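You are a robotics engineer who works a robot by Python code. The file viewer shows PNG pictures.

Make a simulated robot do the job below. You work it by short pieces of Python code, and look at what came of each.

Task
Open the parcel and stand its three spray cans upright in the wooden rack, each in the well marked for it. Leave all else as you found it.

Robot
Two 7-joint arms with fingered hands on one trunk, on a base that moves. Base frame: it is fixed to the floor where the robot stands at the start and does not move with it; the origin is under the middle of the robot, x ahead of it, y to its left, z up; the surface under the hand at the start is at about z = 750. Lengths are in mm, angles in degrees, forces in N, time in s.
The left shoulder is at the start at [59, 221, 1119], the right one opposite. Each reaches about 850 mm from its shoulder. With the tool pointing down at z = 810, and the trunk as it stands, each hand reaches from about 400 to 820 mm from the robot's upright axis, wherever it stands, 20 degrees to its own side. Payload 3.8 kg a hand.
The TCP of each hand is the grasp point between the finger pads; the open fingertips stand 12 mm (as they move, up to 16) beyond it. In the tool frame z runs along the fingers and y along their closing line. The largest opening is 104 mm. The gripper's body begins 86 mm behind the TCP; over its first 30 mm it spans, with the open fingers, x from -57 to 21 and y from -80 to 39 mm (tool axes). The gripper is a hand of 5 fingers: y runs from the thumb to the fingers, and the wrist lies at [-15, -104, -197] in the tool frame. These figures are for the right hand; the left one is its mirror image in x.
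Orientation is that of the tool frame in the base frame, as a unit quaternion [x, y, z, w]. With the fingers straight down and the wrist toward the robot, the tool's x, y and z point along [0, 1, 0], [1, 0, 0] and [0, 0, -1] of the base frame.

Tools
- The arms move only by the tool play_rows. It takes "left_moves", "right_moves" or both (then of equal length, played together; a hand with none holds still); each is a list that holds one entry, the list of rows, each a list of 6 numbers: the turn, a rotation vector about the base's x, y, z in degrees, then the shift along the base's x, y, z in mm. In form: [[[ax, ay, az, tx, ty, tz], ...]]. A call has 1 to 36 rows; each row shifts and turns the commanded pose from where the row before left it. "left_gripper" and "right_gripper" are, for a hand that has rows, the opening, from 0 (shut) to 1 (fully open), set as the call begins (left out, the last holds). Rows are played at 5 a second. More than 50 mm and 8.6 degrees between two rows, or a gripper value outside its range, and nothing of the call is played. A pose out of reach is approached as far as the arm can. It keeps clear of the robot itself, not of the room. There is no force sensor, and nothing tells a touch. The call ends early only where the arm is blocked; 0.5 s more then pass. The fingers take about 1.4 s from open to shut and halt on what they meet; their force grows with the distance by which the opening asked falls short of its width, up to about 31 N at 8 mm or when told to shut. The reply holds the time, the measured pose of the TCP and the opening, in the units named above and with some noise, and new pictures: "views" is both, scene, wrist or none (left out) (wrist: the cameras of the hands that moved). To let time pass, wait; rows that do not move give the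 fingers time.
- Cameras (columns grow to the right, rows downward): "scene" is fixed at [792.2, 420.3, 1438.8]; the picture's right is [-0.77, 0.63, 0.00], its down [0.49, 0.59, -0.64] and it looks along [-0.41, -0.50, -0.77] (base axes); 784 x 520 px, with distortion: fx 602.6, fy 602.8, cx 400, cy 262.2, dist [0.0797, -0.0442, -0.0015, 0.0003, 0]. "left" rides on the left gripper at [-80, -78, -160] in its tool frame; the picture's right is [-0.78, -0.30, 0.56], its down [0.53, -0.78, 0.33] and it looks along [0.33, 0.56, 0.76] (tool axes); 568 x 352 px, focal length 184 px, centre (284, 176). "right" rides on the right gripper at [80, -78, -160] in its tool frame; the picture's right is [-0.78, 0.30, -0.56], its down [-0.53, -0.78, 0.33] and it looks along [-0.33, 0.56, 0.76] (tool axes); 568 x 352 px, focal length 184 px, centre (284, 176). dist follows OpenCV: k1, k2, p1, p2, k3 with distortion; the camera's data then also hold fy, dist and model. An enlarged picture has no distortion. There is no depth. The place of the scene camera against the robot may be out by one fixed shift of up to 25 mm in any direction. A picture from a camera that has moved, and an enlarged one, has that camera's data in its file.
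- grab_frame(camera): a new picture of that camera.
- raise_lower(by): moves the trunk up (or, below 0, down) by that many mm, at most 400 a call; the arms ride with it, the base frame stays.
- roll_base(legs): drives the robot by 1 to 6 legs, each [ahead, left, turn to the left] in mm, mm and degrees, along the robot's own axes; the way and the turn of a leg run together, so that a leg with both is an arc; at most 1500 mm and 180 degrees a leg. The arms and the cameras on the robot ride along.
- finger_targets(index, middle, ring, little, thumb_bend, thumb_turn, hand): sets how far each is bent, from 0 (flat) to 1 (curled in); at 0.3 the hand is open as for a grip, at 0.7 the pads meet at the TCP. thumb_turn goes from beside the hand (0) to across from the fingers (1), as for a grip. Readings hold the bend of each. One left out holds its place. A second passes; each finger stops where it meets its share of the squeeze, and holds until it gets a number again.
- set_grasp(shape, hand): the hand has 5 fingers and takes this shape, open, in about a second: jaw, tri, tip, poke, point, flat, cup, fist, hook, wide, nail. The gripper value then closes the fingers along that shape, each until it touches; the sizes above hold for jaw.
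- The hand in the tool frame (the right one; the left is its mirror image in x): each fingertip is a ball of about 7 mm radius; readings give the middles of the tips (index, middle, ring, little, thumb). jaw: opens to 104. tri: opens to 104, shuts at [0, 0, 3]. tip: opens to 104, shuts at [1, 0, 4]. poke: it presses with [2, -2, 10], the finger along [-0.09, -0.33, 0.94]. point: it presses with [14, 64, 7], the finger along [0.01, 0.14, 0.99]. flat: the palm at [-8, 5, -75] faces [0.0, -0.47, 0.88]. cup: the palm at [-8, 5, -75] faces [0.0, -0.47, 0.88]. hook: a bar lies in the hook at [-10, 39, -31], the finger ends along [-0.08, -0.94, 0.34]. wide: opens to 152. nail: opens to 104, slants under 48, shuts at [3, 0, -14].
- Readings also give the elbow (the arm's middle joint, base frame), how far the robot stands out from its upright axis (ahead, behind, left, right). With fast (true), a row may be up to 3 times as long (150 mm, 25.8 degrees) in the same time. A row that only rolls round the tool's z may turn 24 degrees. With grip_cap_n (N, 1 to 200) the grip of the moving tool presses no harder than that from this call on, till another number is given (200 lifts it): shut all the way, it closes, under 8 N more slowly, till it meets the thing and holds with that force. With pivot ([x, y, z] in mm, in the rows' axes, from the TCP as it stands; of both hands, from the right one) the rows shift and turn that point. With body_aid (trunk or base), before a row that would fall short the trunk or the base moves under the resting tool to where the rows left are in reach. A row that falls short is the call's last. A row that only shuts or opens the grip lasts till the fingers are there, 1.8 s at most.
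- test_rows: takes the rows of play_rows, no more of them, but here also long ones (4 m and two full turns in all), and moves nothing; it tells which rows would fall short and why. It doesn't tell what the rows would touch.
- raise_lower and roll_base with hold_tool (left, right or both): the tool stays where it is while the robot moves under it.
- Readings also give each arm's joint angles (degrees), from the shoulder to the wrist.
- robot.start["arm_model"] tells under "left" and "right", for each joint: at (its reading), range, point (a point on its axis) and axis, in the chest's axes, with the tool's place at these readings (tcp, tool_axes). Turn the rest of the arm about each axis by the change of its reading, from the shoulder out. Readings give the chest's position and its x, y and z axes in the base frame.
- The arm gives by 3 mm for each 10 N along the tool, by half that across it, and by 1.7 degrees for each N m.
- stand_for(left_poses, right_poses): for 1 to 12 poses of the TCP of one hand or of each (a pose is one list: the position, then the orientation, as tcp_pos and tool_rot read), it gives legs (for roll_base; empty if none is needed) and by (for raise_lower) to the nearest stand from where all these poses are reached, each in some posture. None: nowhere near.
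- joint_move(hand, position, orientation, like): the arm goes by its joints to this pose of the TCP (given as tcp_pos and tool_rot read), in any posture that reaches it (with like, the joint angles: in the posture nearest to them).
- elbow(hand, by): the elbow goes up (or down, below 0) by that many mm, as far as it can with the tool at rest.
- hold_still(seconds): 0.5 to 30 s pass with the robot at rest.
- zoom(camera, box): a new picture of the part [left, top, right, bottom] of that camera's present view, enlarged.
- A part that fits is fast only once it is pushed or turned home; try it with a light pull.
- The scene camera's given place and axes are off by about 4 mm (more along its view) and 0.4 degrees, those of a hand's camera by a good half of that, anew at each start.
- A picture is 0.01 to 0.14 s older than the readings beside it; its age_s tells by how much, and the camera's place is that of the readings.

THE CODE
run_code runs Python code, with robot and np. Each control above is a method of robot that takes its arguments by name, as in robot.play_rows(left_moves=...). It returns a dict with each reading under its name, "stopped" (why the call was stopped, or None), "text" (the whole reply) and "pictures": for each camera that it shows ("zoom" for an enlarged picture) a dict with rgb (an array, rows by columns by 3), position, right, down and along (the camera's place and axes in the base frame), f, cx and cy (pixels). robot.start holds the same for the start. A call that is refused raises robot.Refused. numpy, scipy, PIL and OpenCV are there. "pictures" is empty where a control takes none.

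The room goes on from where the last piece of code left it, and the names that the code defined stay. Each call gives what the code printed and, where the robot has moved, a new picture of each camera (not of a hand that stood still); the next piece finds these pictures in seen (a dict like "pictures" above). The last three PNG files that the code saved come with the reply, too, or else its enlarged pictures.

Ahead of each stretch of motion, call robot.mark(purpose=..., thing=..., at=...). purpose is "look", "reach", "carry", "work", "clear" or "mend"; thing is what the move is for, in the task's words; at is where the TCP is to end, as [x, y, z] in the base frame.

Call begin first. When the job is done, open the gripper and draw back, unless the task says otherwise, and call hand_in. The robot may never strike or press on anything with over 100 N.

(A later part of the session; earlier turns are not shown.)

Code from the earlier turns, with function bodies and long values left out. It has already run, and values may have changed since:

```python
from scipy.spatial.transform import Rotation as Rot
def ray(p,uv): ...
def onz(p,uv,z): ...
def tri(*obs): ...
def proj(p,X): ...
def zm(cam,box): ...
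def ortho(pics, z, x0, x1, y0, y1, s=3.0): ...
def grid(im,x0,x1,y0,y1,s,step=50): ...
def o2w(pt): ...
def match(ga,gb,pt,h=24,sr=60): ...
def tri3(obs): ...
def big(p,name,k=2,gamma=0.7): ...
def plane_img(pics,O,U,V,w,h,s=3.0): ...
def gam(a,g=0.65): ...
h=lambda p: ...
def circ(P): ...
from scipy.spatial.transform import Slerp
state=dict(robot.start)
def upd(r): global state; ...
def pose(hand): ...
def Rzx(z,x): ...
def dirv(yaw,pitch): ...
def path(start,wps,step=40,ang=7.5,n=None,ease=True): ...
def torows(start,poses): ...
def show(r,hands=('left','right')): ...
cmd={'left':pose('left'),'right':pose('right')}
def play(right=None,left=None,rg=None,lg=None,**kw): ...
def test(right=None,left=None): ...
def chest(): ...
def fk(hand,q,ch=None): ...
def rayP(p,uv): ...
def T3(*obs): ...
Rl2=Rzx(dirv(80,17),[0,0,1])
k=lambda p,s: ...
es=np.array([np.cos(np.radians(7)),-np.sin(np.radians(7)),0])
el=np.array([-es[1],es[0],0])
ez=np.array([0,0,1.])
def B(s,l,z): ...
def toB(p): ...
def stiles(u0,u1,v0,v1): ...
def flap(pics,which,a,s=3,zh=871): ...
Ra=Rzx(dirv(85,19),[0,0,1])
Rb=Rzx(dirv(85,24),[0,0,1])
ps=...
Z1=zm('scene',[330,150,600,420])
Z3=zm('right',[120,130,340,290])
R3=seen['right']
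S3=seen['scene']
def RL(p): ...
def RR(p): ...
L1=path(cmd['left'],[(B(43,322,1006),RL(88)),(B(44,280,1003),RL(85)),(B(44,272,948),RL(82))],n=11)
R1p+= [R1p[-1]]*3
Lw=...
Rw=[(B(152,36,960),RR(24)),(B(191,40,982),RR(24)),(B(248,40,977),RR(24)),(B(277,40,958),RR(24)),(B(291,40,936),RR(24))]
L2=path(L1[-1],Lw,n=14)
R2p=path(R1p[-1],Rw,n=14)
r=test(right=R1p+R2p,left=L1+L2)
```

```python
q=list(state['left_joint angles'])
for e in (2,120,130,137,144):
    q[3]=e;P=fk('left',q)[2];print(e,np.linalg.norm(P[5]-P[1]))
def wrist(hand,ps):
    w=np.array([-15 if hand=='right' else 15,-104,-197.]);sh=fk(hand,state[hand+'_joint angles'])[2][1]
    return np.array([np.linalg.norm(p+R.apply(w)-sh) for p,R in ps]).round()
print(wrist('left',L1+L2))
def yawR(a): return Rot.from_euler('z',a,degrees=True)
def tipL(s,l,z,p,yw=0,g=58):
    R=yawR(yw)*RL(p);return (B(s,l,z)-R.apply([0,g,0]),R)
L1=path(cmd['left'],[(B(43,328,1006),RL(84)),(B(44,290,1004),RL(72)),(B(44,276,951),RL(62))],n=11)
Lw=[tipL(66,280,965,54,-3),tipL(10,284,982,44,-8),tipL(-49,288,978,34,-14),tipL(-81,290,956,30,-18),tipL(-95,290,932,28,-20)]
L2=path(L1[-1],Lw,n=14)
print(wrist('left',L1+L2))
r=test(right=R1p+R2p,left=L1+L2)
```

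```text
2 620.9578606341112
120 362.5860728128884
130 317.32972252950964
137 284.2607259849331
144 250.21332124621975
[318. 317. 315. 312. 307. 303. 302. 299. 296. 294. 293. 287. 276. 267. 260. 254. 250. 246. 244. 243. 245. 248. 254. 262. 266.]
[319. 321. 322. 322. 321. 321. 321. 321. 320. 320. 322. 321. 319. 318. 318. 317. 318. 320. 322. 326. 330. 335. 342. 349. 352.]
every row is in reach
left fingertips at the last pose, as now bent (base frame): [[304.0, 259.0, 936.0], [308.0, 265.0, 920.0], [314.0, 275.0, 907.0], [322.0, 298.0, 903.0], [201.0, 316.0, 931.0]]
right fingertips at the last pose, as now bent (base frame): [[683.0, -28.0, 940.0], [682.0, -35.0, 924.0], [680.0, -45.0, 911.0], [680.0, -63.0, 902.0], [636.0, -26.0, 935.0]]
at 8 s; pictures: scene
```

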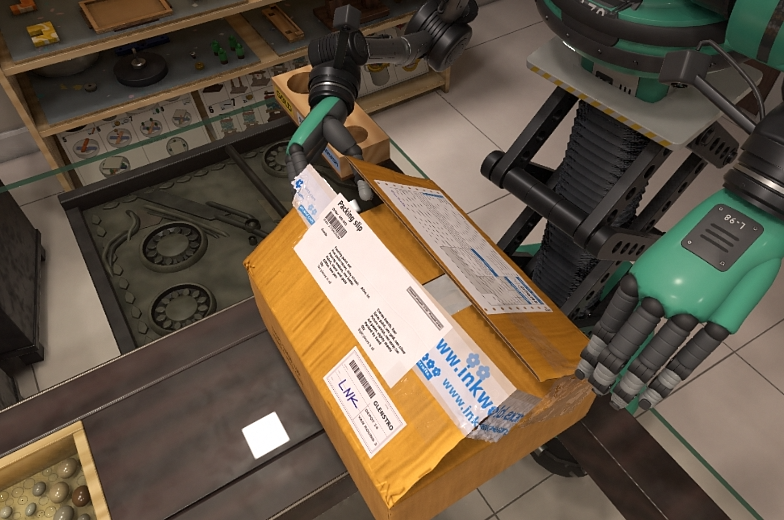

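```python
robot.mark(purpose='work',thing='parcel flaps',at=[float(v) for v in R1p[-1][0]])
r=play(right=R1p,left=L1,rg=1.0)
```

```text
right err [ 0.5 -1.3 -2.1] 0.29
left err [ 2.2 -1.2  3.5] 1.46
t 10.9 stopped None
right [502.2, -21.7, 935.9] [0.627, 0.556, 0.407, -0.363] open 98.3 q [14.6, 18.7, -13.0, 125.4, 44.4, -55.3, 56.6] elbow [111.1, -307.0, 846.5]
left [445.5, 233.4, 954.5] [0.733, 0.639, -0.171, 0.162] open 103.9 q [15.1, 42.7, 15.1, 129.3, 69.0, -87.5, 27.9] elbow [106.5, 424.8, 914.1]
at 11 s; pictures: scene, right, left
```

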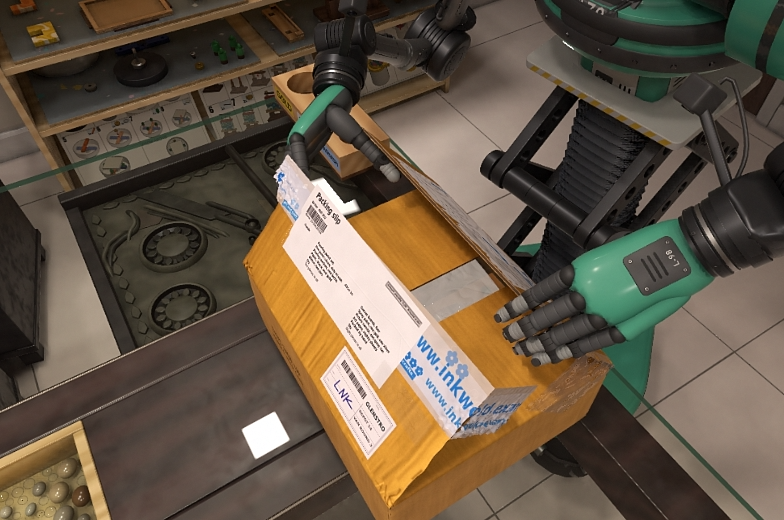

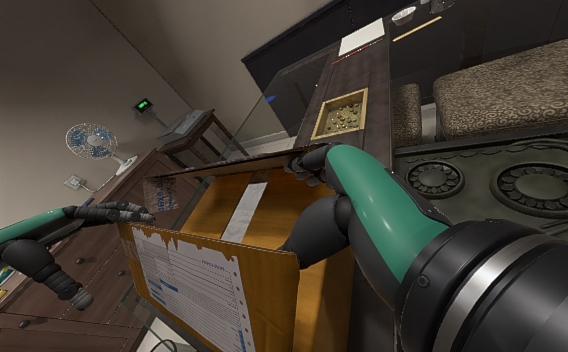

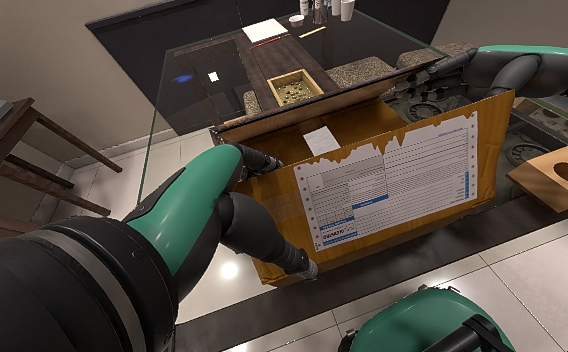

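```python
robot.mark(purpose='work',thing='parcel flaps',at=[float(v) for v in R2p[-1][0]])
r=play(right=R2p,left=L2)
print(r['right_fingertips'],r['left_fingertips'])
```

```text
right err [ 0.4 -1.5  0.4] 0.2
left err [-1.4 -1.1  1. ] 0.29
t 14.2 stopped None
right [660.1, -31.3, 936.4] [0.627, 0.557, 0.408, -0.361] open 103.3 q [41.3, 12.7, -15.1, 87.7, 55.0, -51.5, 42.0] elbow [233.2, -279.1, 888.5]
left [254.0, 290.6, 933.0] [0.73, 0.45, -0.438, 0.269] open 103.9 q [-22.8, 32.0, 48.5, 122.6, 118.6, -99.5, 1.6] elbow [-53.2, 395.8, 910.4]
[[5.6, 58.4, 3.5], [-10.8, 58.5, 4.7], [-28.2, 59.3, 1.0], [-42.7, 57.4, -20.0], [-0.2, -59.6, 0.9]] [[-6.0, 59.3, 3.4], [11.8, 58.7, 2.7], [27.0, 60.0, 0.5], [43.5, 55.6, -19.2], [0.5, -59.2, 2.1]]
at 14 s; pictures: scene, right, left
```

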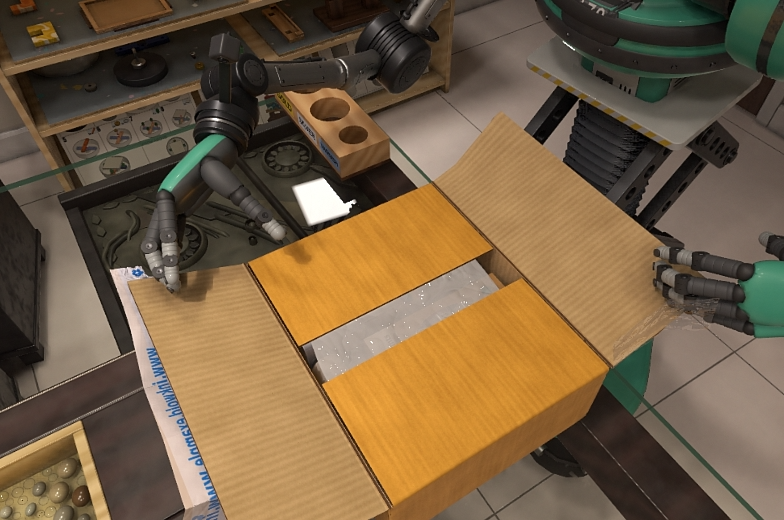

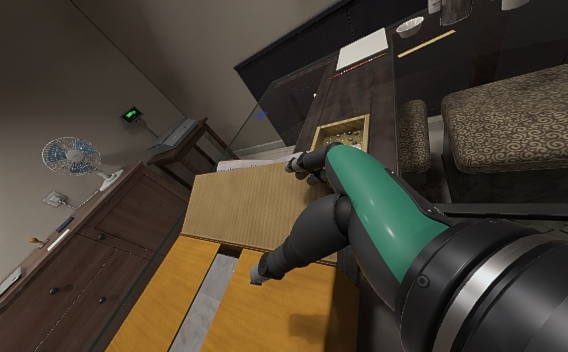

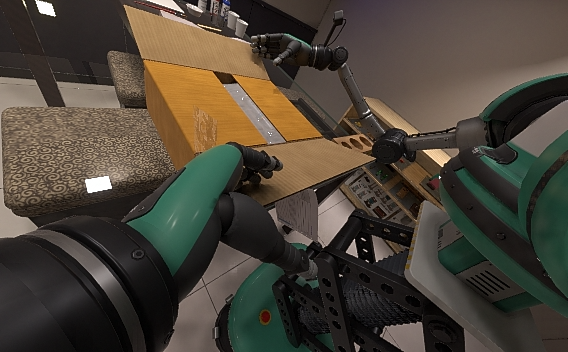

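```python
S4=seen['scene'];L4=seen['left'];R4=seen['right']
Z1=zm('scene',[290,235,540,400]);big(Z1,'a.png',2,0.8)
Z2=zm('left',[240,140,380,270]);big(Z2,'b.png',2,0.6)
Z3=zm('left',[195,55,315,160]);big(Z3,'c.png',2,0.7)
```

```text
at 15 s; pictures: a.png, b.png, c.png
```

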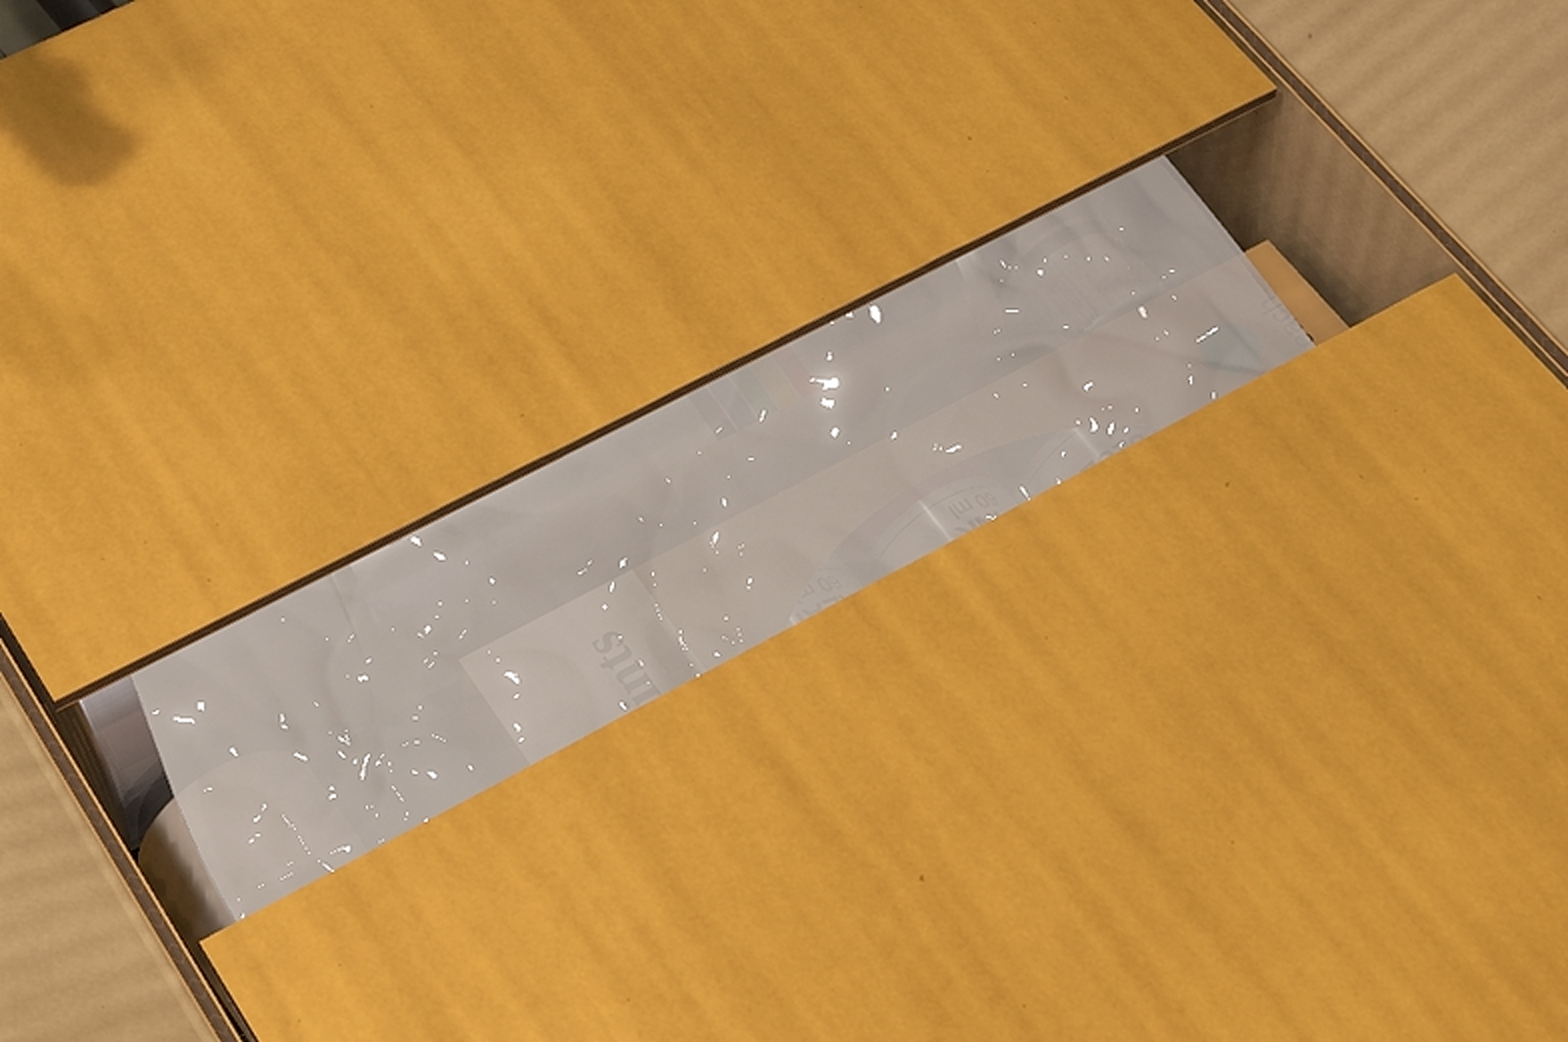

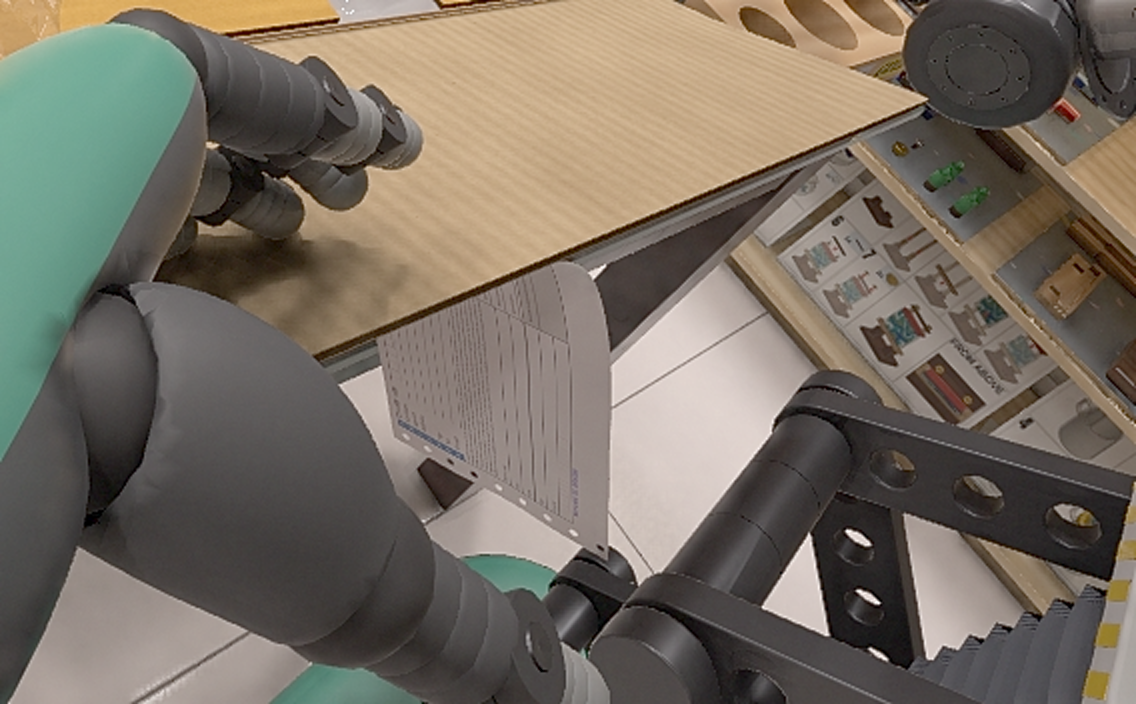

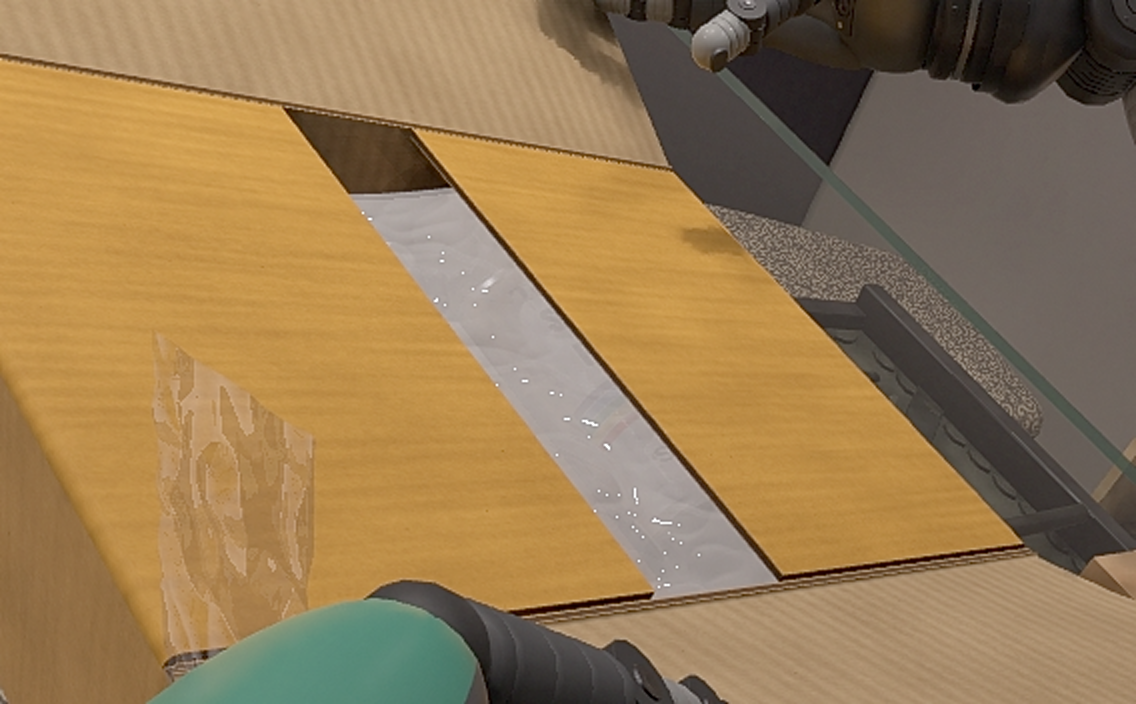

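```python
def plane_of(p,a,b):
    o,d1=ray(p,a);_,d2=ray(p,b);n=np.cross(d1,d2);return o,n/np.linalg.norm(n)
def hit(p,uv,pl):
    o,d=ray(p,uv);return o+d*((pl[0]-o)@pl[1])/(d@pl[1])
pl=plane_of(Z1,h((132,677)),h((240,920)))
print('sheet far edge',[toB(hit(Z3,h(p),pl)) for p in [(352,194),(452,188)]])
for n,a,b in [('R flap far corner',(57,700),(413,130)),('R flap near corner',(1276,92),(781,575)),('L flap far corner',(201,940),(284,108)),('L flap near corner',(1454,274),(652,593))]:
    X,e=tri((Z1,h(a)),(Z3,h(b)));print(n,toB(X),e)
def hookR(s,l,z,tilt=30,g=38,yw=0):
    t=np.radians(tilt);zz=-el*np.sin(t)-ez*np.cos(t);R=yawR(yw)*Rzx(zz,-es);return (B(s,l,z)-R.apply([-10,g,3]),R)
def hookL(s,l,z,tilt=30,g=38,yw=0):
    t=np.radians(tilt);zz=el*np.sin(t)-ez*np.cos(t);R=yawR(yw)*Rzx(zz,es);return (B(s,l,z)-R.apply([10,g,3]),R)
print(hookR(0,0,0)[1].as_matrix(),hookL(0,0,0)[1].as_matrix())
a=path(cmd['right'],[(cmd['right'][0]+[-20,10,60],cmd['right'][1]),hookR(190,165,920),hookR(190,130,853)],n=26)
b=path(cmd['left'],[(cmd['left'][0]+[30,0,70],cmd['left'][1]),hookL(85,170,920),hookL(85,203,853)],n=26)
a+=[hookR(190,100,945),hookR(190,10,985),hookR(190,-70,960,20),hookR(190,-105,915,10)]
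b+=[hookL(85,236,945),hookL(85,326,985),hookL(85,406,960,20),hookL(85,441,915,10)]
r=test(right=a,left=b)
```

```text
sheet far edge [array([257. , 163.2, 843.3]), array([253.2, 122.7, 852.9])]
R flap far corner [269.7 137.1 865.3] [1.7, 1.7]
R flap near corner [  2.7 143.8 869. ] [0.4, 0.4]
L flap far corner [269.9 191.8 865.2] [2.6, 2.6]
L flap near corner [  2.4 198.7 869.2] [0.2, 0.2]
[[-1.   0.1 -0.1]
 [ 0.1  0.9 -0.5]
 [-0.  -0.5 -0.9]] [[ 1.  -0.1  0.1]
 [-0.1 -0.9  0.5]
 [-0.  -0.5 -0.9]]
every row is in reach
left fingertips at the last pose, as now bent (base frame): [[485.0, 374.0, 911.0], [502.0, 372.0, 910.0], [518.0, 368.0, 914.0], [533.0, 366.0, 933.0], [505.0, 489.0, 933.0]]
right fingertips at the last pose, as now bent (base frame): [[527.0, -142.0, 912.0], [544.0, -143.0, 910.0], [561.0, -144.0, 913.0], [576.0, -144.0, 934.0], [519.0, -257.0, 934.0]]
at 15 s; pictures: scene
```

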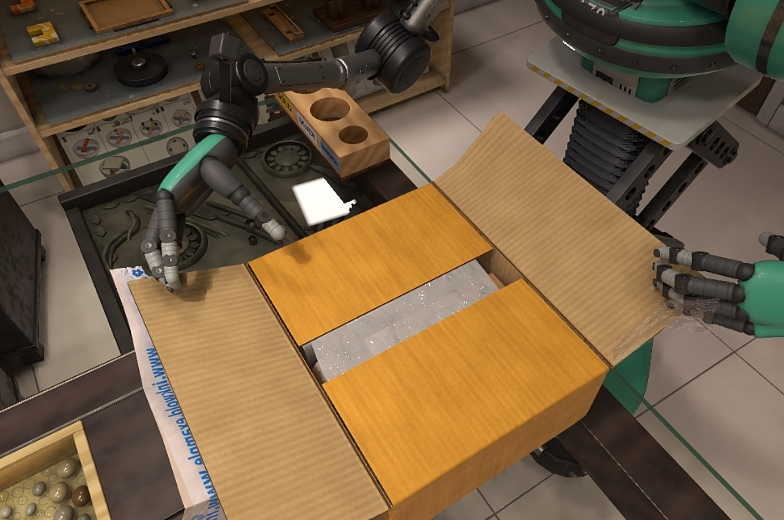

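```python
def mid(Ra,Rb,t): return Slerp([0,1],Rot.concatenate([Ra,Rb]))(t)
eR=hookR(150,168,900);eL=hookL(120,275,955)
p0,Q0=cmd['right'];p1,Q1=cmd['left']
a=path(cmd['right'],[(B(262,48,985),mid(Q0,eR[1],0.17)),(B(190,85,995),mid(Q0,eR[1],0.55)),(B(148,125,960),mid(Q0,eR[1],0.87)),eR],n=20)
b=path(cmd['left'],[(B(-125,298,1010),mid(Q1,eL[1],0.2)),(B(-40,308,1045),mid(Q1,eL[1],0.5)),(B(60,310,1020),mid(Q1,eL[1],0.8)),eL],n=20)
def mx(hand,ps):
    rw=np.array(torows(cmd[hand],ps));return np.linalg.norm(rw[:,:3],axis=1).max().round(1),np.linalg.norm(rw[:,3:],axis=1).max().round(1)
print(mx('right',a),mx('left',b))
r=test(right=a,left=b)
```

```text
(np.float64(6.5), np.float64(21.2)) (np.float64(5.6), np.float64(25.6))
every row is in reach
left fingertips at the last pose, as now bent (base frame): [[500.0, 207.0, 944.0], [517.0, 206.0, 944.0], [532.0, 201.0, 947.0], [547.0, 192.0, 964.0], [518.0, 308.0, 1005.0]]
right fingertips at the last pose, as now bent (base frame): [[521.0, 132.0, 890.0], [538.0, 130.0, 889.0], [555.0, 130.0, 891.0], [571.0, 137.0, 910.0], [514.0, 31.0, 951.0]]
at 15 s; pictures: scene
```

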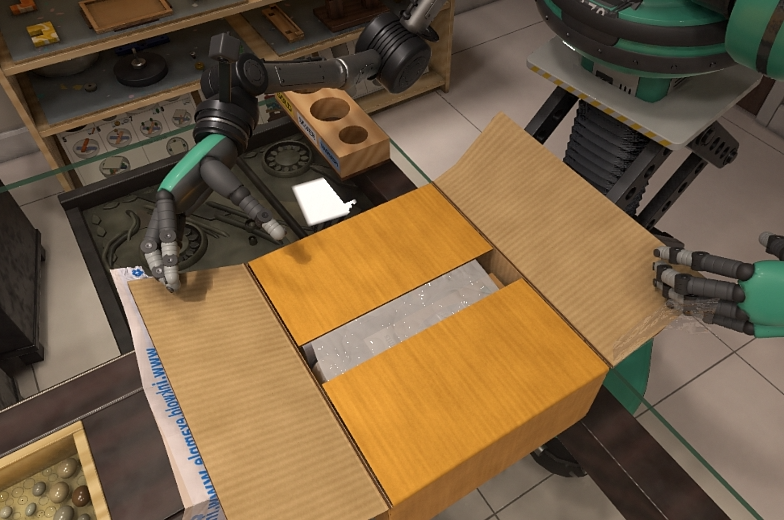

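```python
a=path(cmd['right'],[(B(262,48,985),mid(Q0,eR[1],0.17)),(B(190,85,995),mid(Q0,eR[1],0.55)),(B(148,125,960),mid(Q0,eR[1],0.87)),eR],n=17)
b=path(cmd['left'],[(B(-125,298,1010),mid(Q1,eL[1],0.2)),(B(-40,308,1045),mid(Q1,eL[1],0.5)),(B(60,310,1020),mid(Q1,eL[1],0.8)),eL],n=17)
print(mx('right',a),mx('left',b))
robot.mark(purpose='reach',thing='inner flaps of the parcel',at=[float(v) for v in eR[0]])
r=play(right=a,left=b,rg=0.6,lg=0.6)
print(r['right_fingertips'],r['left_fingertips'],r['chest position'])
```

```text
(np.float64(7.7), np.float64(24.5)) (np.float64(6.6), np.float64(29.8))
right err [-0.3 -1.2 -0.6] 0.44
left err [-0.1 -2.2 -0.2] 0.19
t 19.1 stopped None
right [521.3, 83.3, 921.0] [0.057, 0.964, -0.259, -0.019] open 61.8 q [91.2, -4.2, -70.0, 58.2, 74.4, -96.3, -23.8] elbow [345.3, -170.5, 1084.0]
left [512.4, 254.5, 976.4] [0.964, -0.06, 0.016, -0.257] open 61.2 q [-36.7, 137.7, 43.7, 92.2, 127.3, -73.7, -65.4] elbow [240.4, 401.4, 1260.6]
[[6.2, 37.8, 3.5], [-10.8, 38.2, 3.8], [-27.8, 38.8, 1.2], [-43.4, 40.7, -11.4], [-0.5, -39.6, 2.7]] [[-5.8, 37.5, 4.1], [11.1, 38.1, 3.5], [27.0, 39.7, 0.6], [43.2, 40.7, -12.1], [0.0, -39.4, 2.6]] [21.4, 0.5, 1124.0]
at 19 s; pictures: scene, right, left
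```

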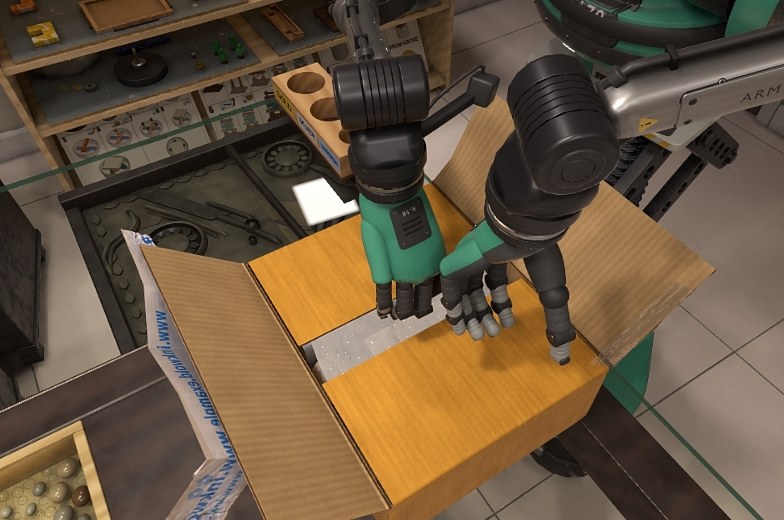

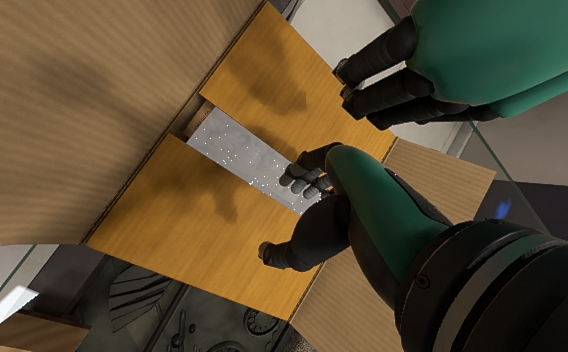

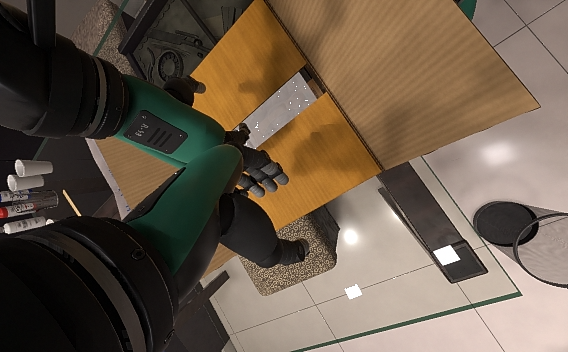

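```python
S5=seen['scene'];L5=seen['left'];R5=seen['right']
ZR=zm('right',[160,80,330,220]);big(ZR,'a.png',2.5,0.7)
ZL=zm('left',[225,55,345,160]);big(ZL,'b.png',2,0.7)
```

```text
at 19 s; pictures: a.png, b.png
```

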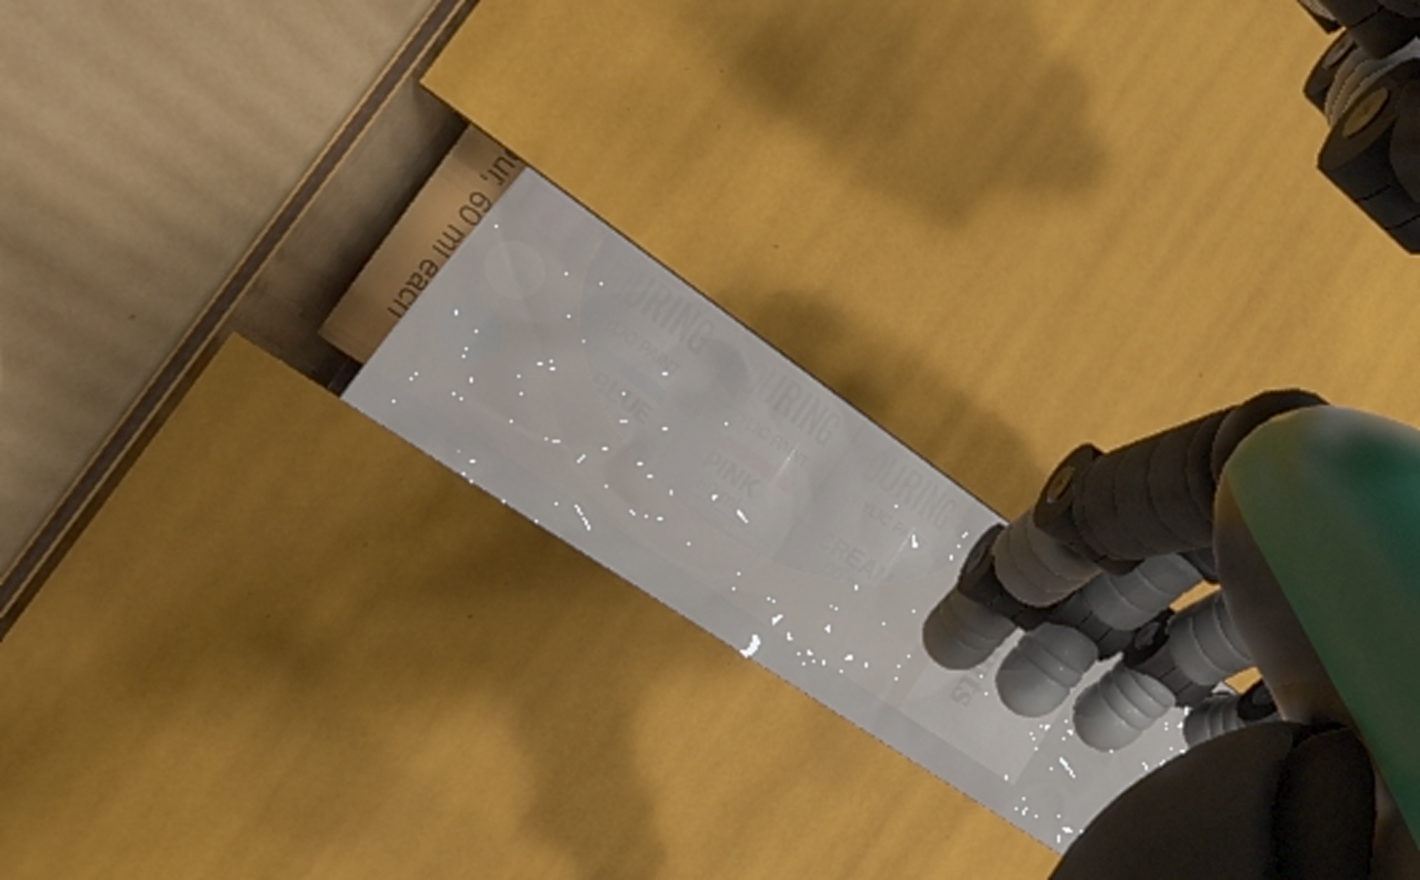

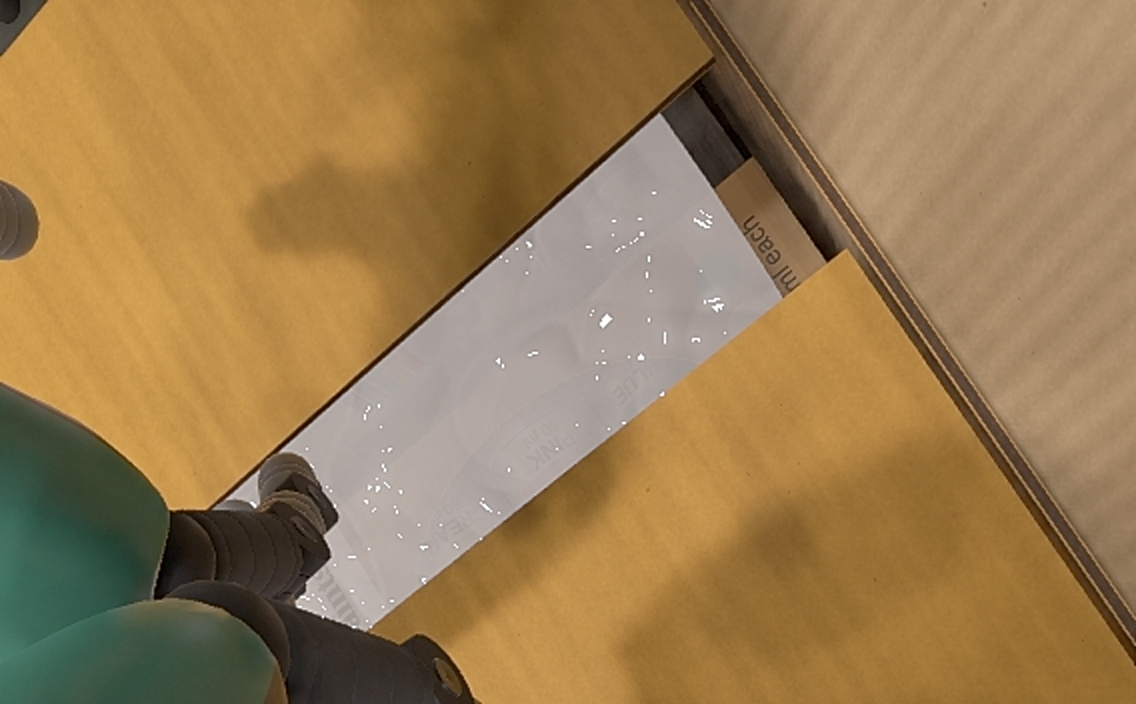

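```python
def tb(*o):
    X,e=tri(*o);return toB(X).round(1),e
print('set corner',tb((ZR,k((318,328),2.5)),(ZL,k((753,156),2)),(Z1,h((1268,241)))))
print('set far corner',tb((ZR,k((1017,781),2.5)),(Z1,h((459,657)))))
print('R flap near corner',tb((ZR,k((233,332),2.5)),(ZL,k((714,58),2)),(Z1,h((1276,92)))))
print('L flap near corner',tb((ZR,k((419,82),2.5)),(ZL,k((848,249),2)),(Z1,h((1454,274)))))
pl=plane_of(Z1,h((1167,157)),h((1315,345)))
print('sheet near edge',[toB(hit(ZR,k(p,2.5),pl)) for p in [(342,397),(528,167)]],[toB(hit(ZL,k(p,2),pl)) for p in [(661,114),(785,297)]])
for p in [(233,332),(1060,855)]: print('R edge',toB(onz(ZR,k(p,2.5),868)))
for p in [(419,82),(1005,523)]: print('L edge',toB(onz(ZR,k(p,2.5),868)))
for p in [(714,58),(210,505)]: print('R edge',toB(onz(ZL,k(p,2),868)))
for p in [(848,249),(372,629)]: print('L edge',toB(onz(ZL,k(p,2),868)))
p,R=pose('right');print([toB(p+R.apply(t)).round(1) for t in state['right_fingertips']])
```

```text
set corner (array([  4.8, 149. , 828.6]), [1.3, 1.1, 1.5])
set far corner (array([195.3, 147.4, 827.8]), [0.1, 0.1])
R flap near corner (array([  1.8, 140.8, 864.7]), [1.7, 1.8, 1.9])
L flap near corner (array([  2. , 195.8, 865.1]), [1.6, 1.5, 2.1])
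sheet near edge [array([ 19.4, 139.1, 848.5]), array([ 21.5, 198. , 843.1])] [array([ 18.3, 134.5, 847.1]), array([ 18.8, 187.4, 839.9])]
R edge [  3.1 139.2 868. ]
R edge [194.4 138.5 868. ]
L edge [  3.2 193.7 868. ]
L edge [140.2 192.4 868. ]
R edge [  3.2 144.1 868. ]
R edge [166.6 141.4 868. ]
L edge [  3.5 197.5 868. ]
L edge [146.3 196.2 868. ]
[array([133.4, 166.3, 899.1]), array([150.4, 166.5, 898.5]), array([167.4, 168.4, 900.3]), array([183.1, 176.4, 910.1]), array([140.5,  99.7, 938.5])]
at 19 s; pictures: none, as the robot has not moved
```

```python
def arcR(phi,r,s=150,tilt=30,off=10):
    a=np.radians(phi);return hookR(s,r*np.cos(a)+off*np.sin(a)+1,864+r*np.sin(a)-off*np.cos(a),tilt)
def arcL(phi,r,s=130,tilt=30,off=10):
    a=np.radians(phi);return hookL(s,335-(r*np.cos(a)+off*np.sin(a)),864+r*np.sin(a)-off*np.cos(a),tilt)
a=[hookR(150,166,884),hookR(150,161,866),hookR(150,150,853),hookR(150,137,851),hookR(150,127,853),arcR(6,124),arcR(15,122),arcR(27,119),arcR(40,115),arcR(53,112),arcR(64,112),arcR(70,112)]
b=[cmd['left']]*6+path(cmd['left'],[hookL(126,215,935),hookL(130,176,897)],n=6)
print(mx('right',a),mx('left',b))
robot.mark(purpose='work',thing='inner flaps of the parcel',at=[float(v) for v in a[-1][0]])
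r=play(right=a,left=b)
```

```text
(np.float64(0.0), np.float64(26.5)) (np.float64(0.0), np.float64(24.3))
right err [-0.3 -3.6  0.2] 0.34
left err [-1.4 -0.9 -0.2] 0.25
t 22.0 stopped None
right [506.8, -37.5, 987.6] [0.057, 0.964, -0.258, -0.018] open 62.2 q [97.3, 19.1, -70.9, 81.2, 87.5, -101.1, -21.4] elbow [344.2, -287.2, 1114.8]
left [509.0, 156.3, 918.4] [0.964, -0.061, 0.015, -0.258] open 61.2 q [-49.4, 147.0, 53.2, 93.2, 121.4, -67.1, -51.5] elbow [293.1, 360.9, 1234.8]
at 22 s; pictures: scene, right, left
```

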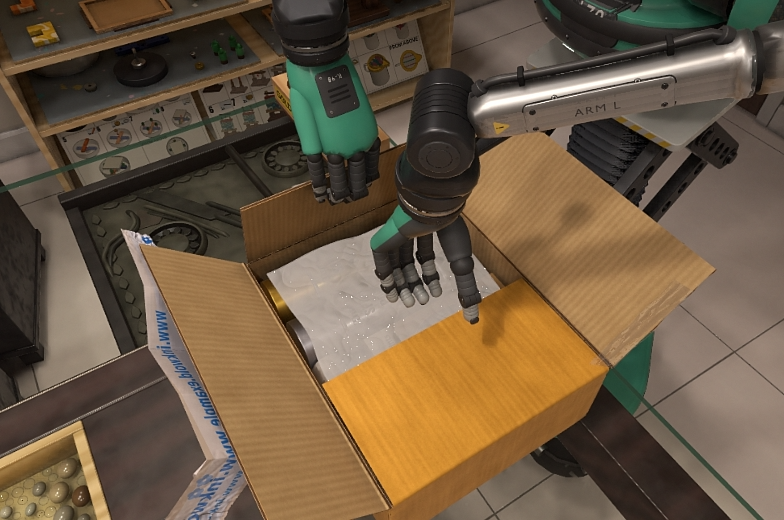

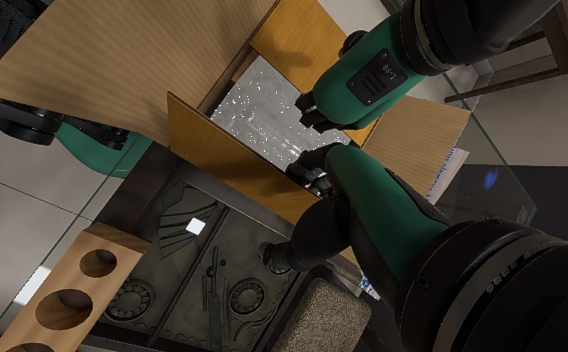

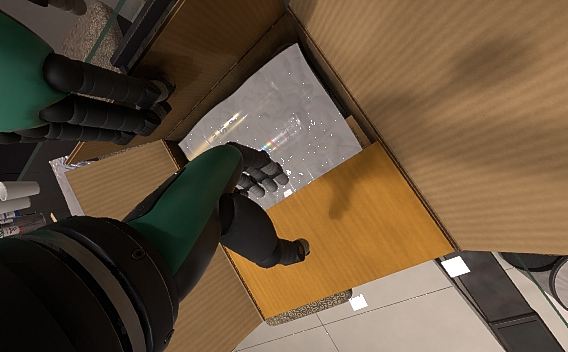

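```python
a=path(cmd['right'],[arcR(95,110),arcR(120,108,tilt=28),arcR(145,106,tilt=24),arcR(165,105,tilt=21),arcR(178,105,tilt=20)],n=12)
b=[hookL(130,175,880),hookL(130,177,864),hookL(130,187,853),hookL(130,199,851),hookL(130,209,853),arcL(6,124),arcL(15,122),arcL(27,119),arcL(40,115),arcL(53,112),arcL(66,112),arcL(76,112)]
b2=path(b[-1],[arcL(100,110),arcL(125,108,tilt=26),arcL(150,106,tilt=20),arcL(170,105,tilt=15)],n=8)
print(mx('right',a),mx('left',b))
r=test(right=a+[a[-1]]*8,left=b+b2)
```

```text
(np.float64(1.6), np.float64(19.5)) (np.float64(0.0), np.float64(26.5))
every row is in reach
left fingertips at the last pose, as now bent (base frame): [[531.0, 385.0, 891.0], [548.0, 383.0, 891.0], [564.0, 379.0, 895.0], [579.0, 372.0, 906.0], [546.0, 457.0, 912.0]]
right fingertips at the last pose, as now bent (base frame): [[485.0, -155.0, 877.0], [502.0, -157.0, 877.0], [519.0, -158.0, 879.0], [534.0, -154.0, 891.0], [482.0, -229.0, 904.0]]
at 22 s; pictures: scene
```

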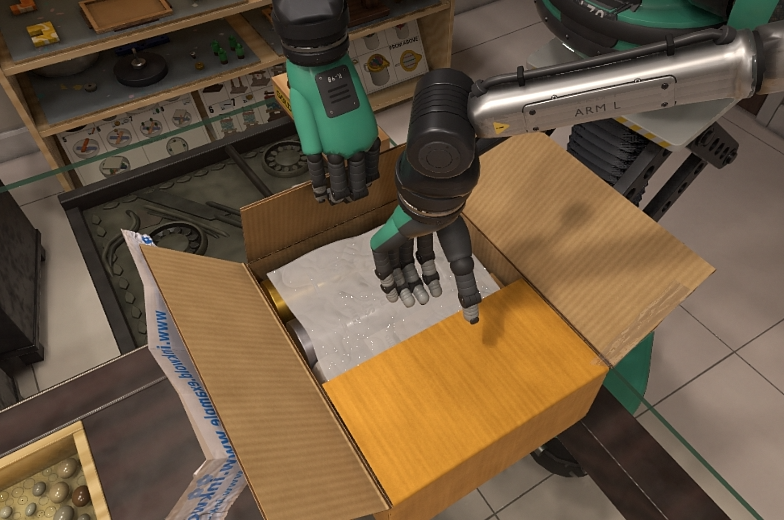

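```python
robot.mark(purpose='work',thing='inner flaps of the parcel',at=[float(v) for v in a[-1][0]])
r=play(right=a,left=b)
```

```text
right err [ 0.1 -1.6 -0.3] 0.41
left err [-1.5 -1.8 -0.3] 0.38
t 24.9 stopped None
right [488.2, -189.9, 893.2] [0.058, 0.983, -0.175, -0.013] open 62.2 q [79.4, 51.7, -65.3, 101.1, 89.5, -87.1, -36.9] elbow [254.6, -435.8, 1061.1]
left [523.8, 276.7, 991.6] [0.964, -0.062, 0.017, -0.258] open 61.1 q [-43.1, 133.8, 53.2, 87.1, 121.7, -80.9, -66.6] elbow [245.4, 415.9, 1240.0]
at 25 s; pictures: scene, right, left
```

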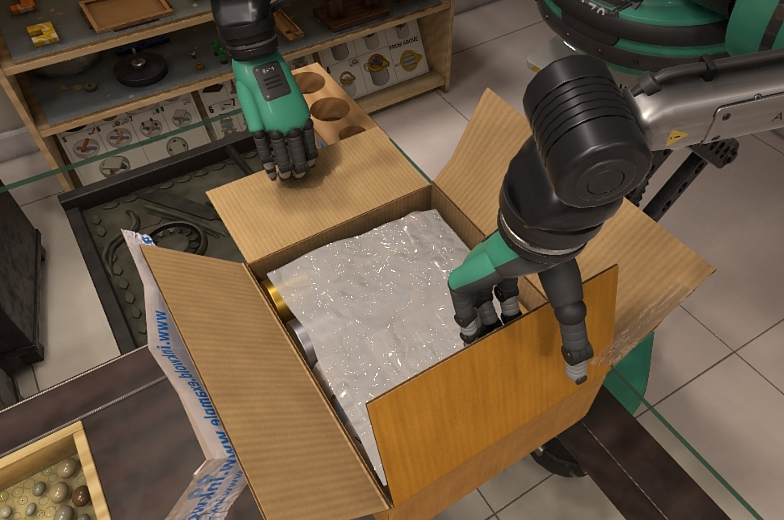

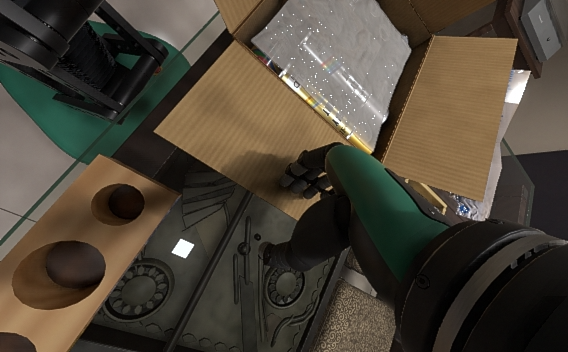

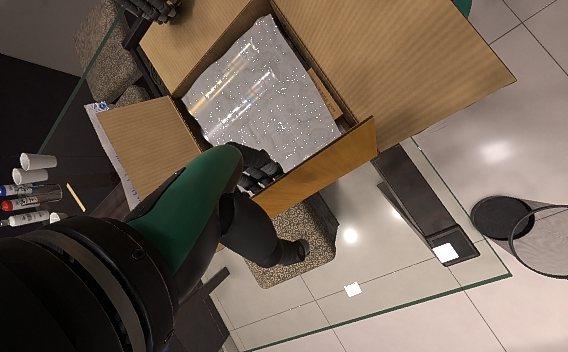

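```python
S6=seen['scene'];L6=seen['left'];R6=seen['right']
K6=zm('right',[0,150,190,352]);big(K6,'a.png',2.5,0.8)
K6b=zm('right',[70,150,190,260]);K6c=zm('right',[0,220,130,330])
ZR6=zm('right',[240,0,420,160]);big(ZR6,'b.png',2.5,0.8)
ZL6=zm('left',[165,0,365,170]);big(ZL6,'c.png',2.5,0.8)
ZS6=zm('scene',[240,180,480,400])
```

```text
at 25 s; pictures: a.png, b.png, c.png
```

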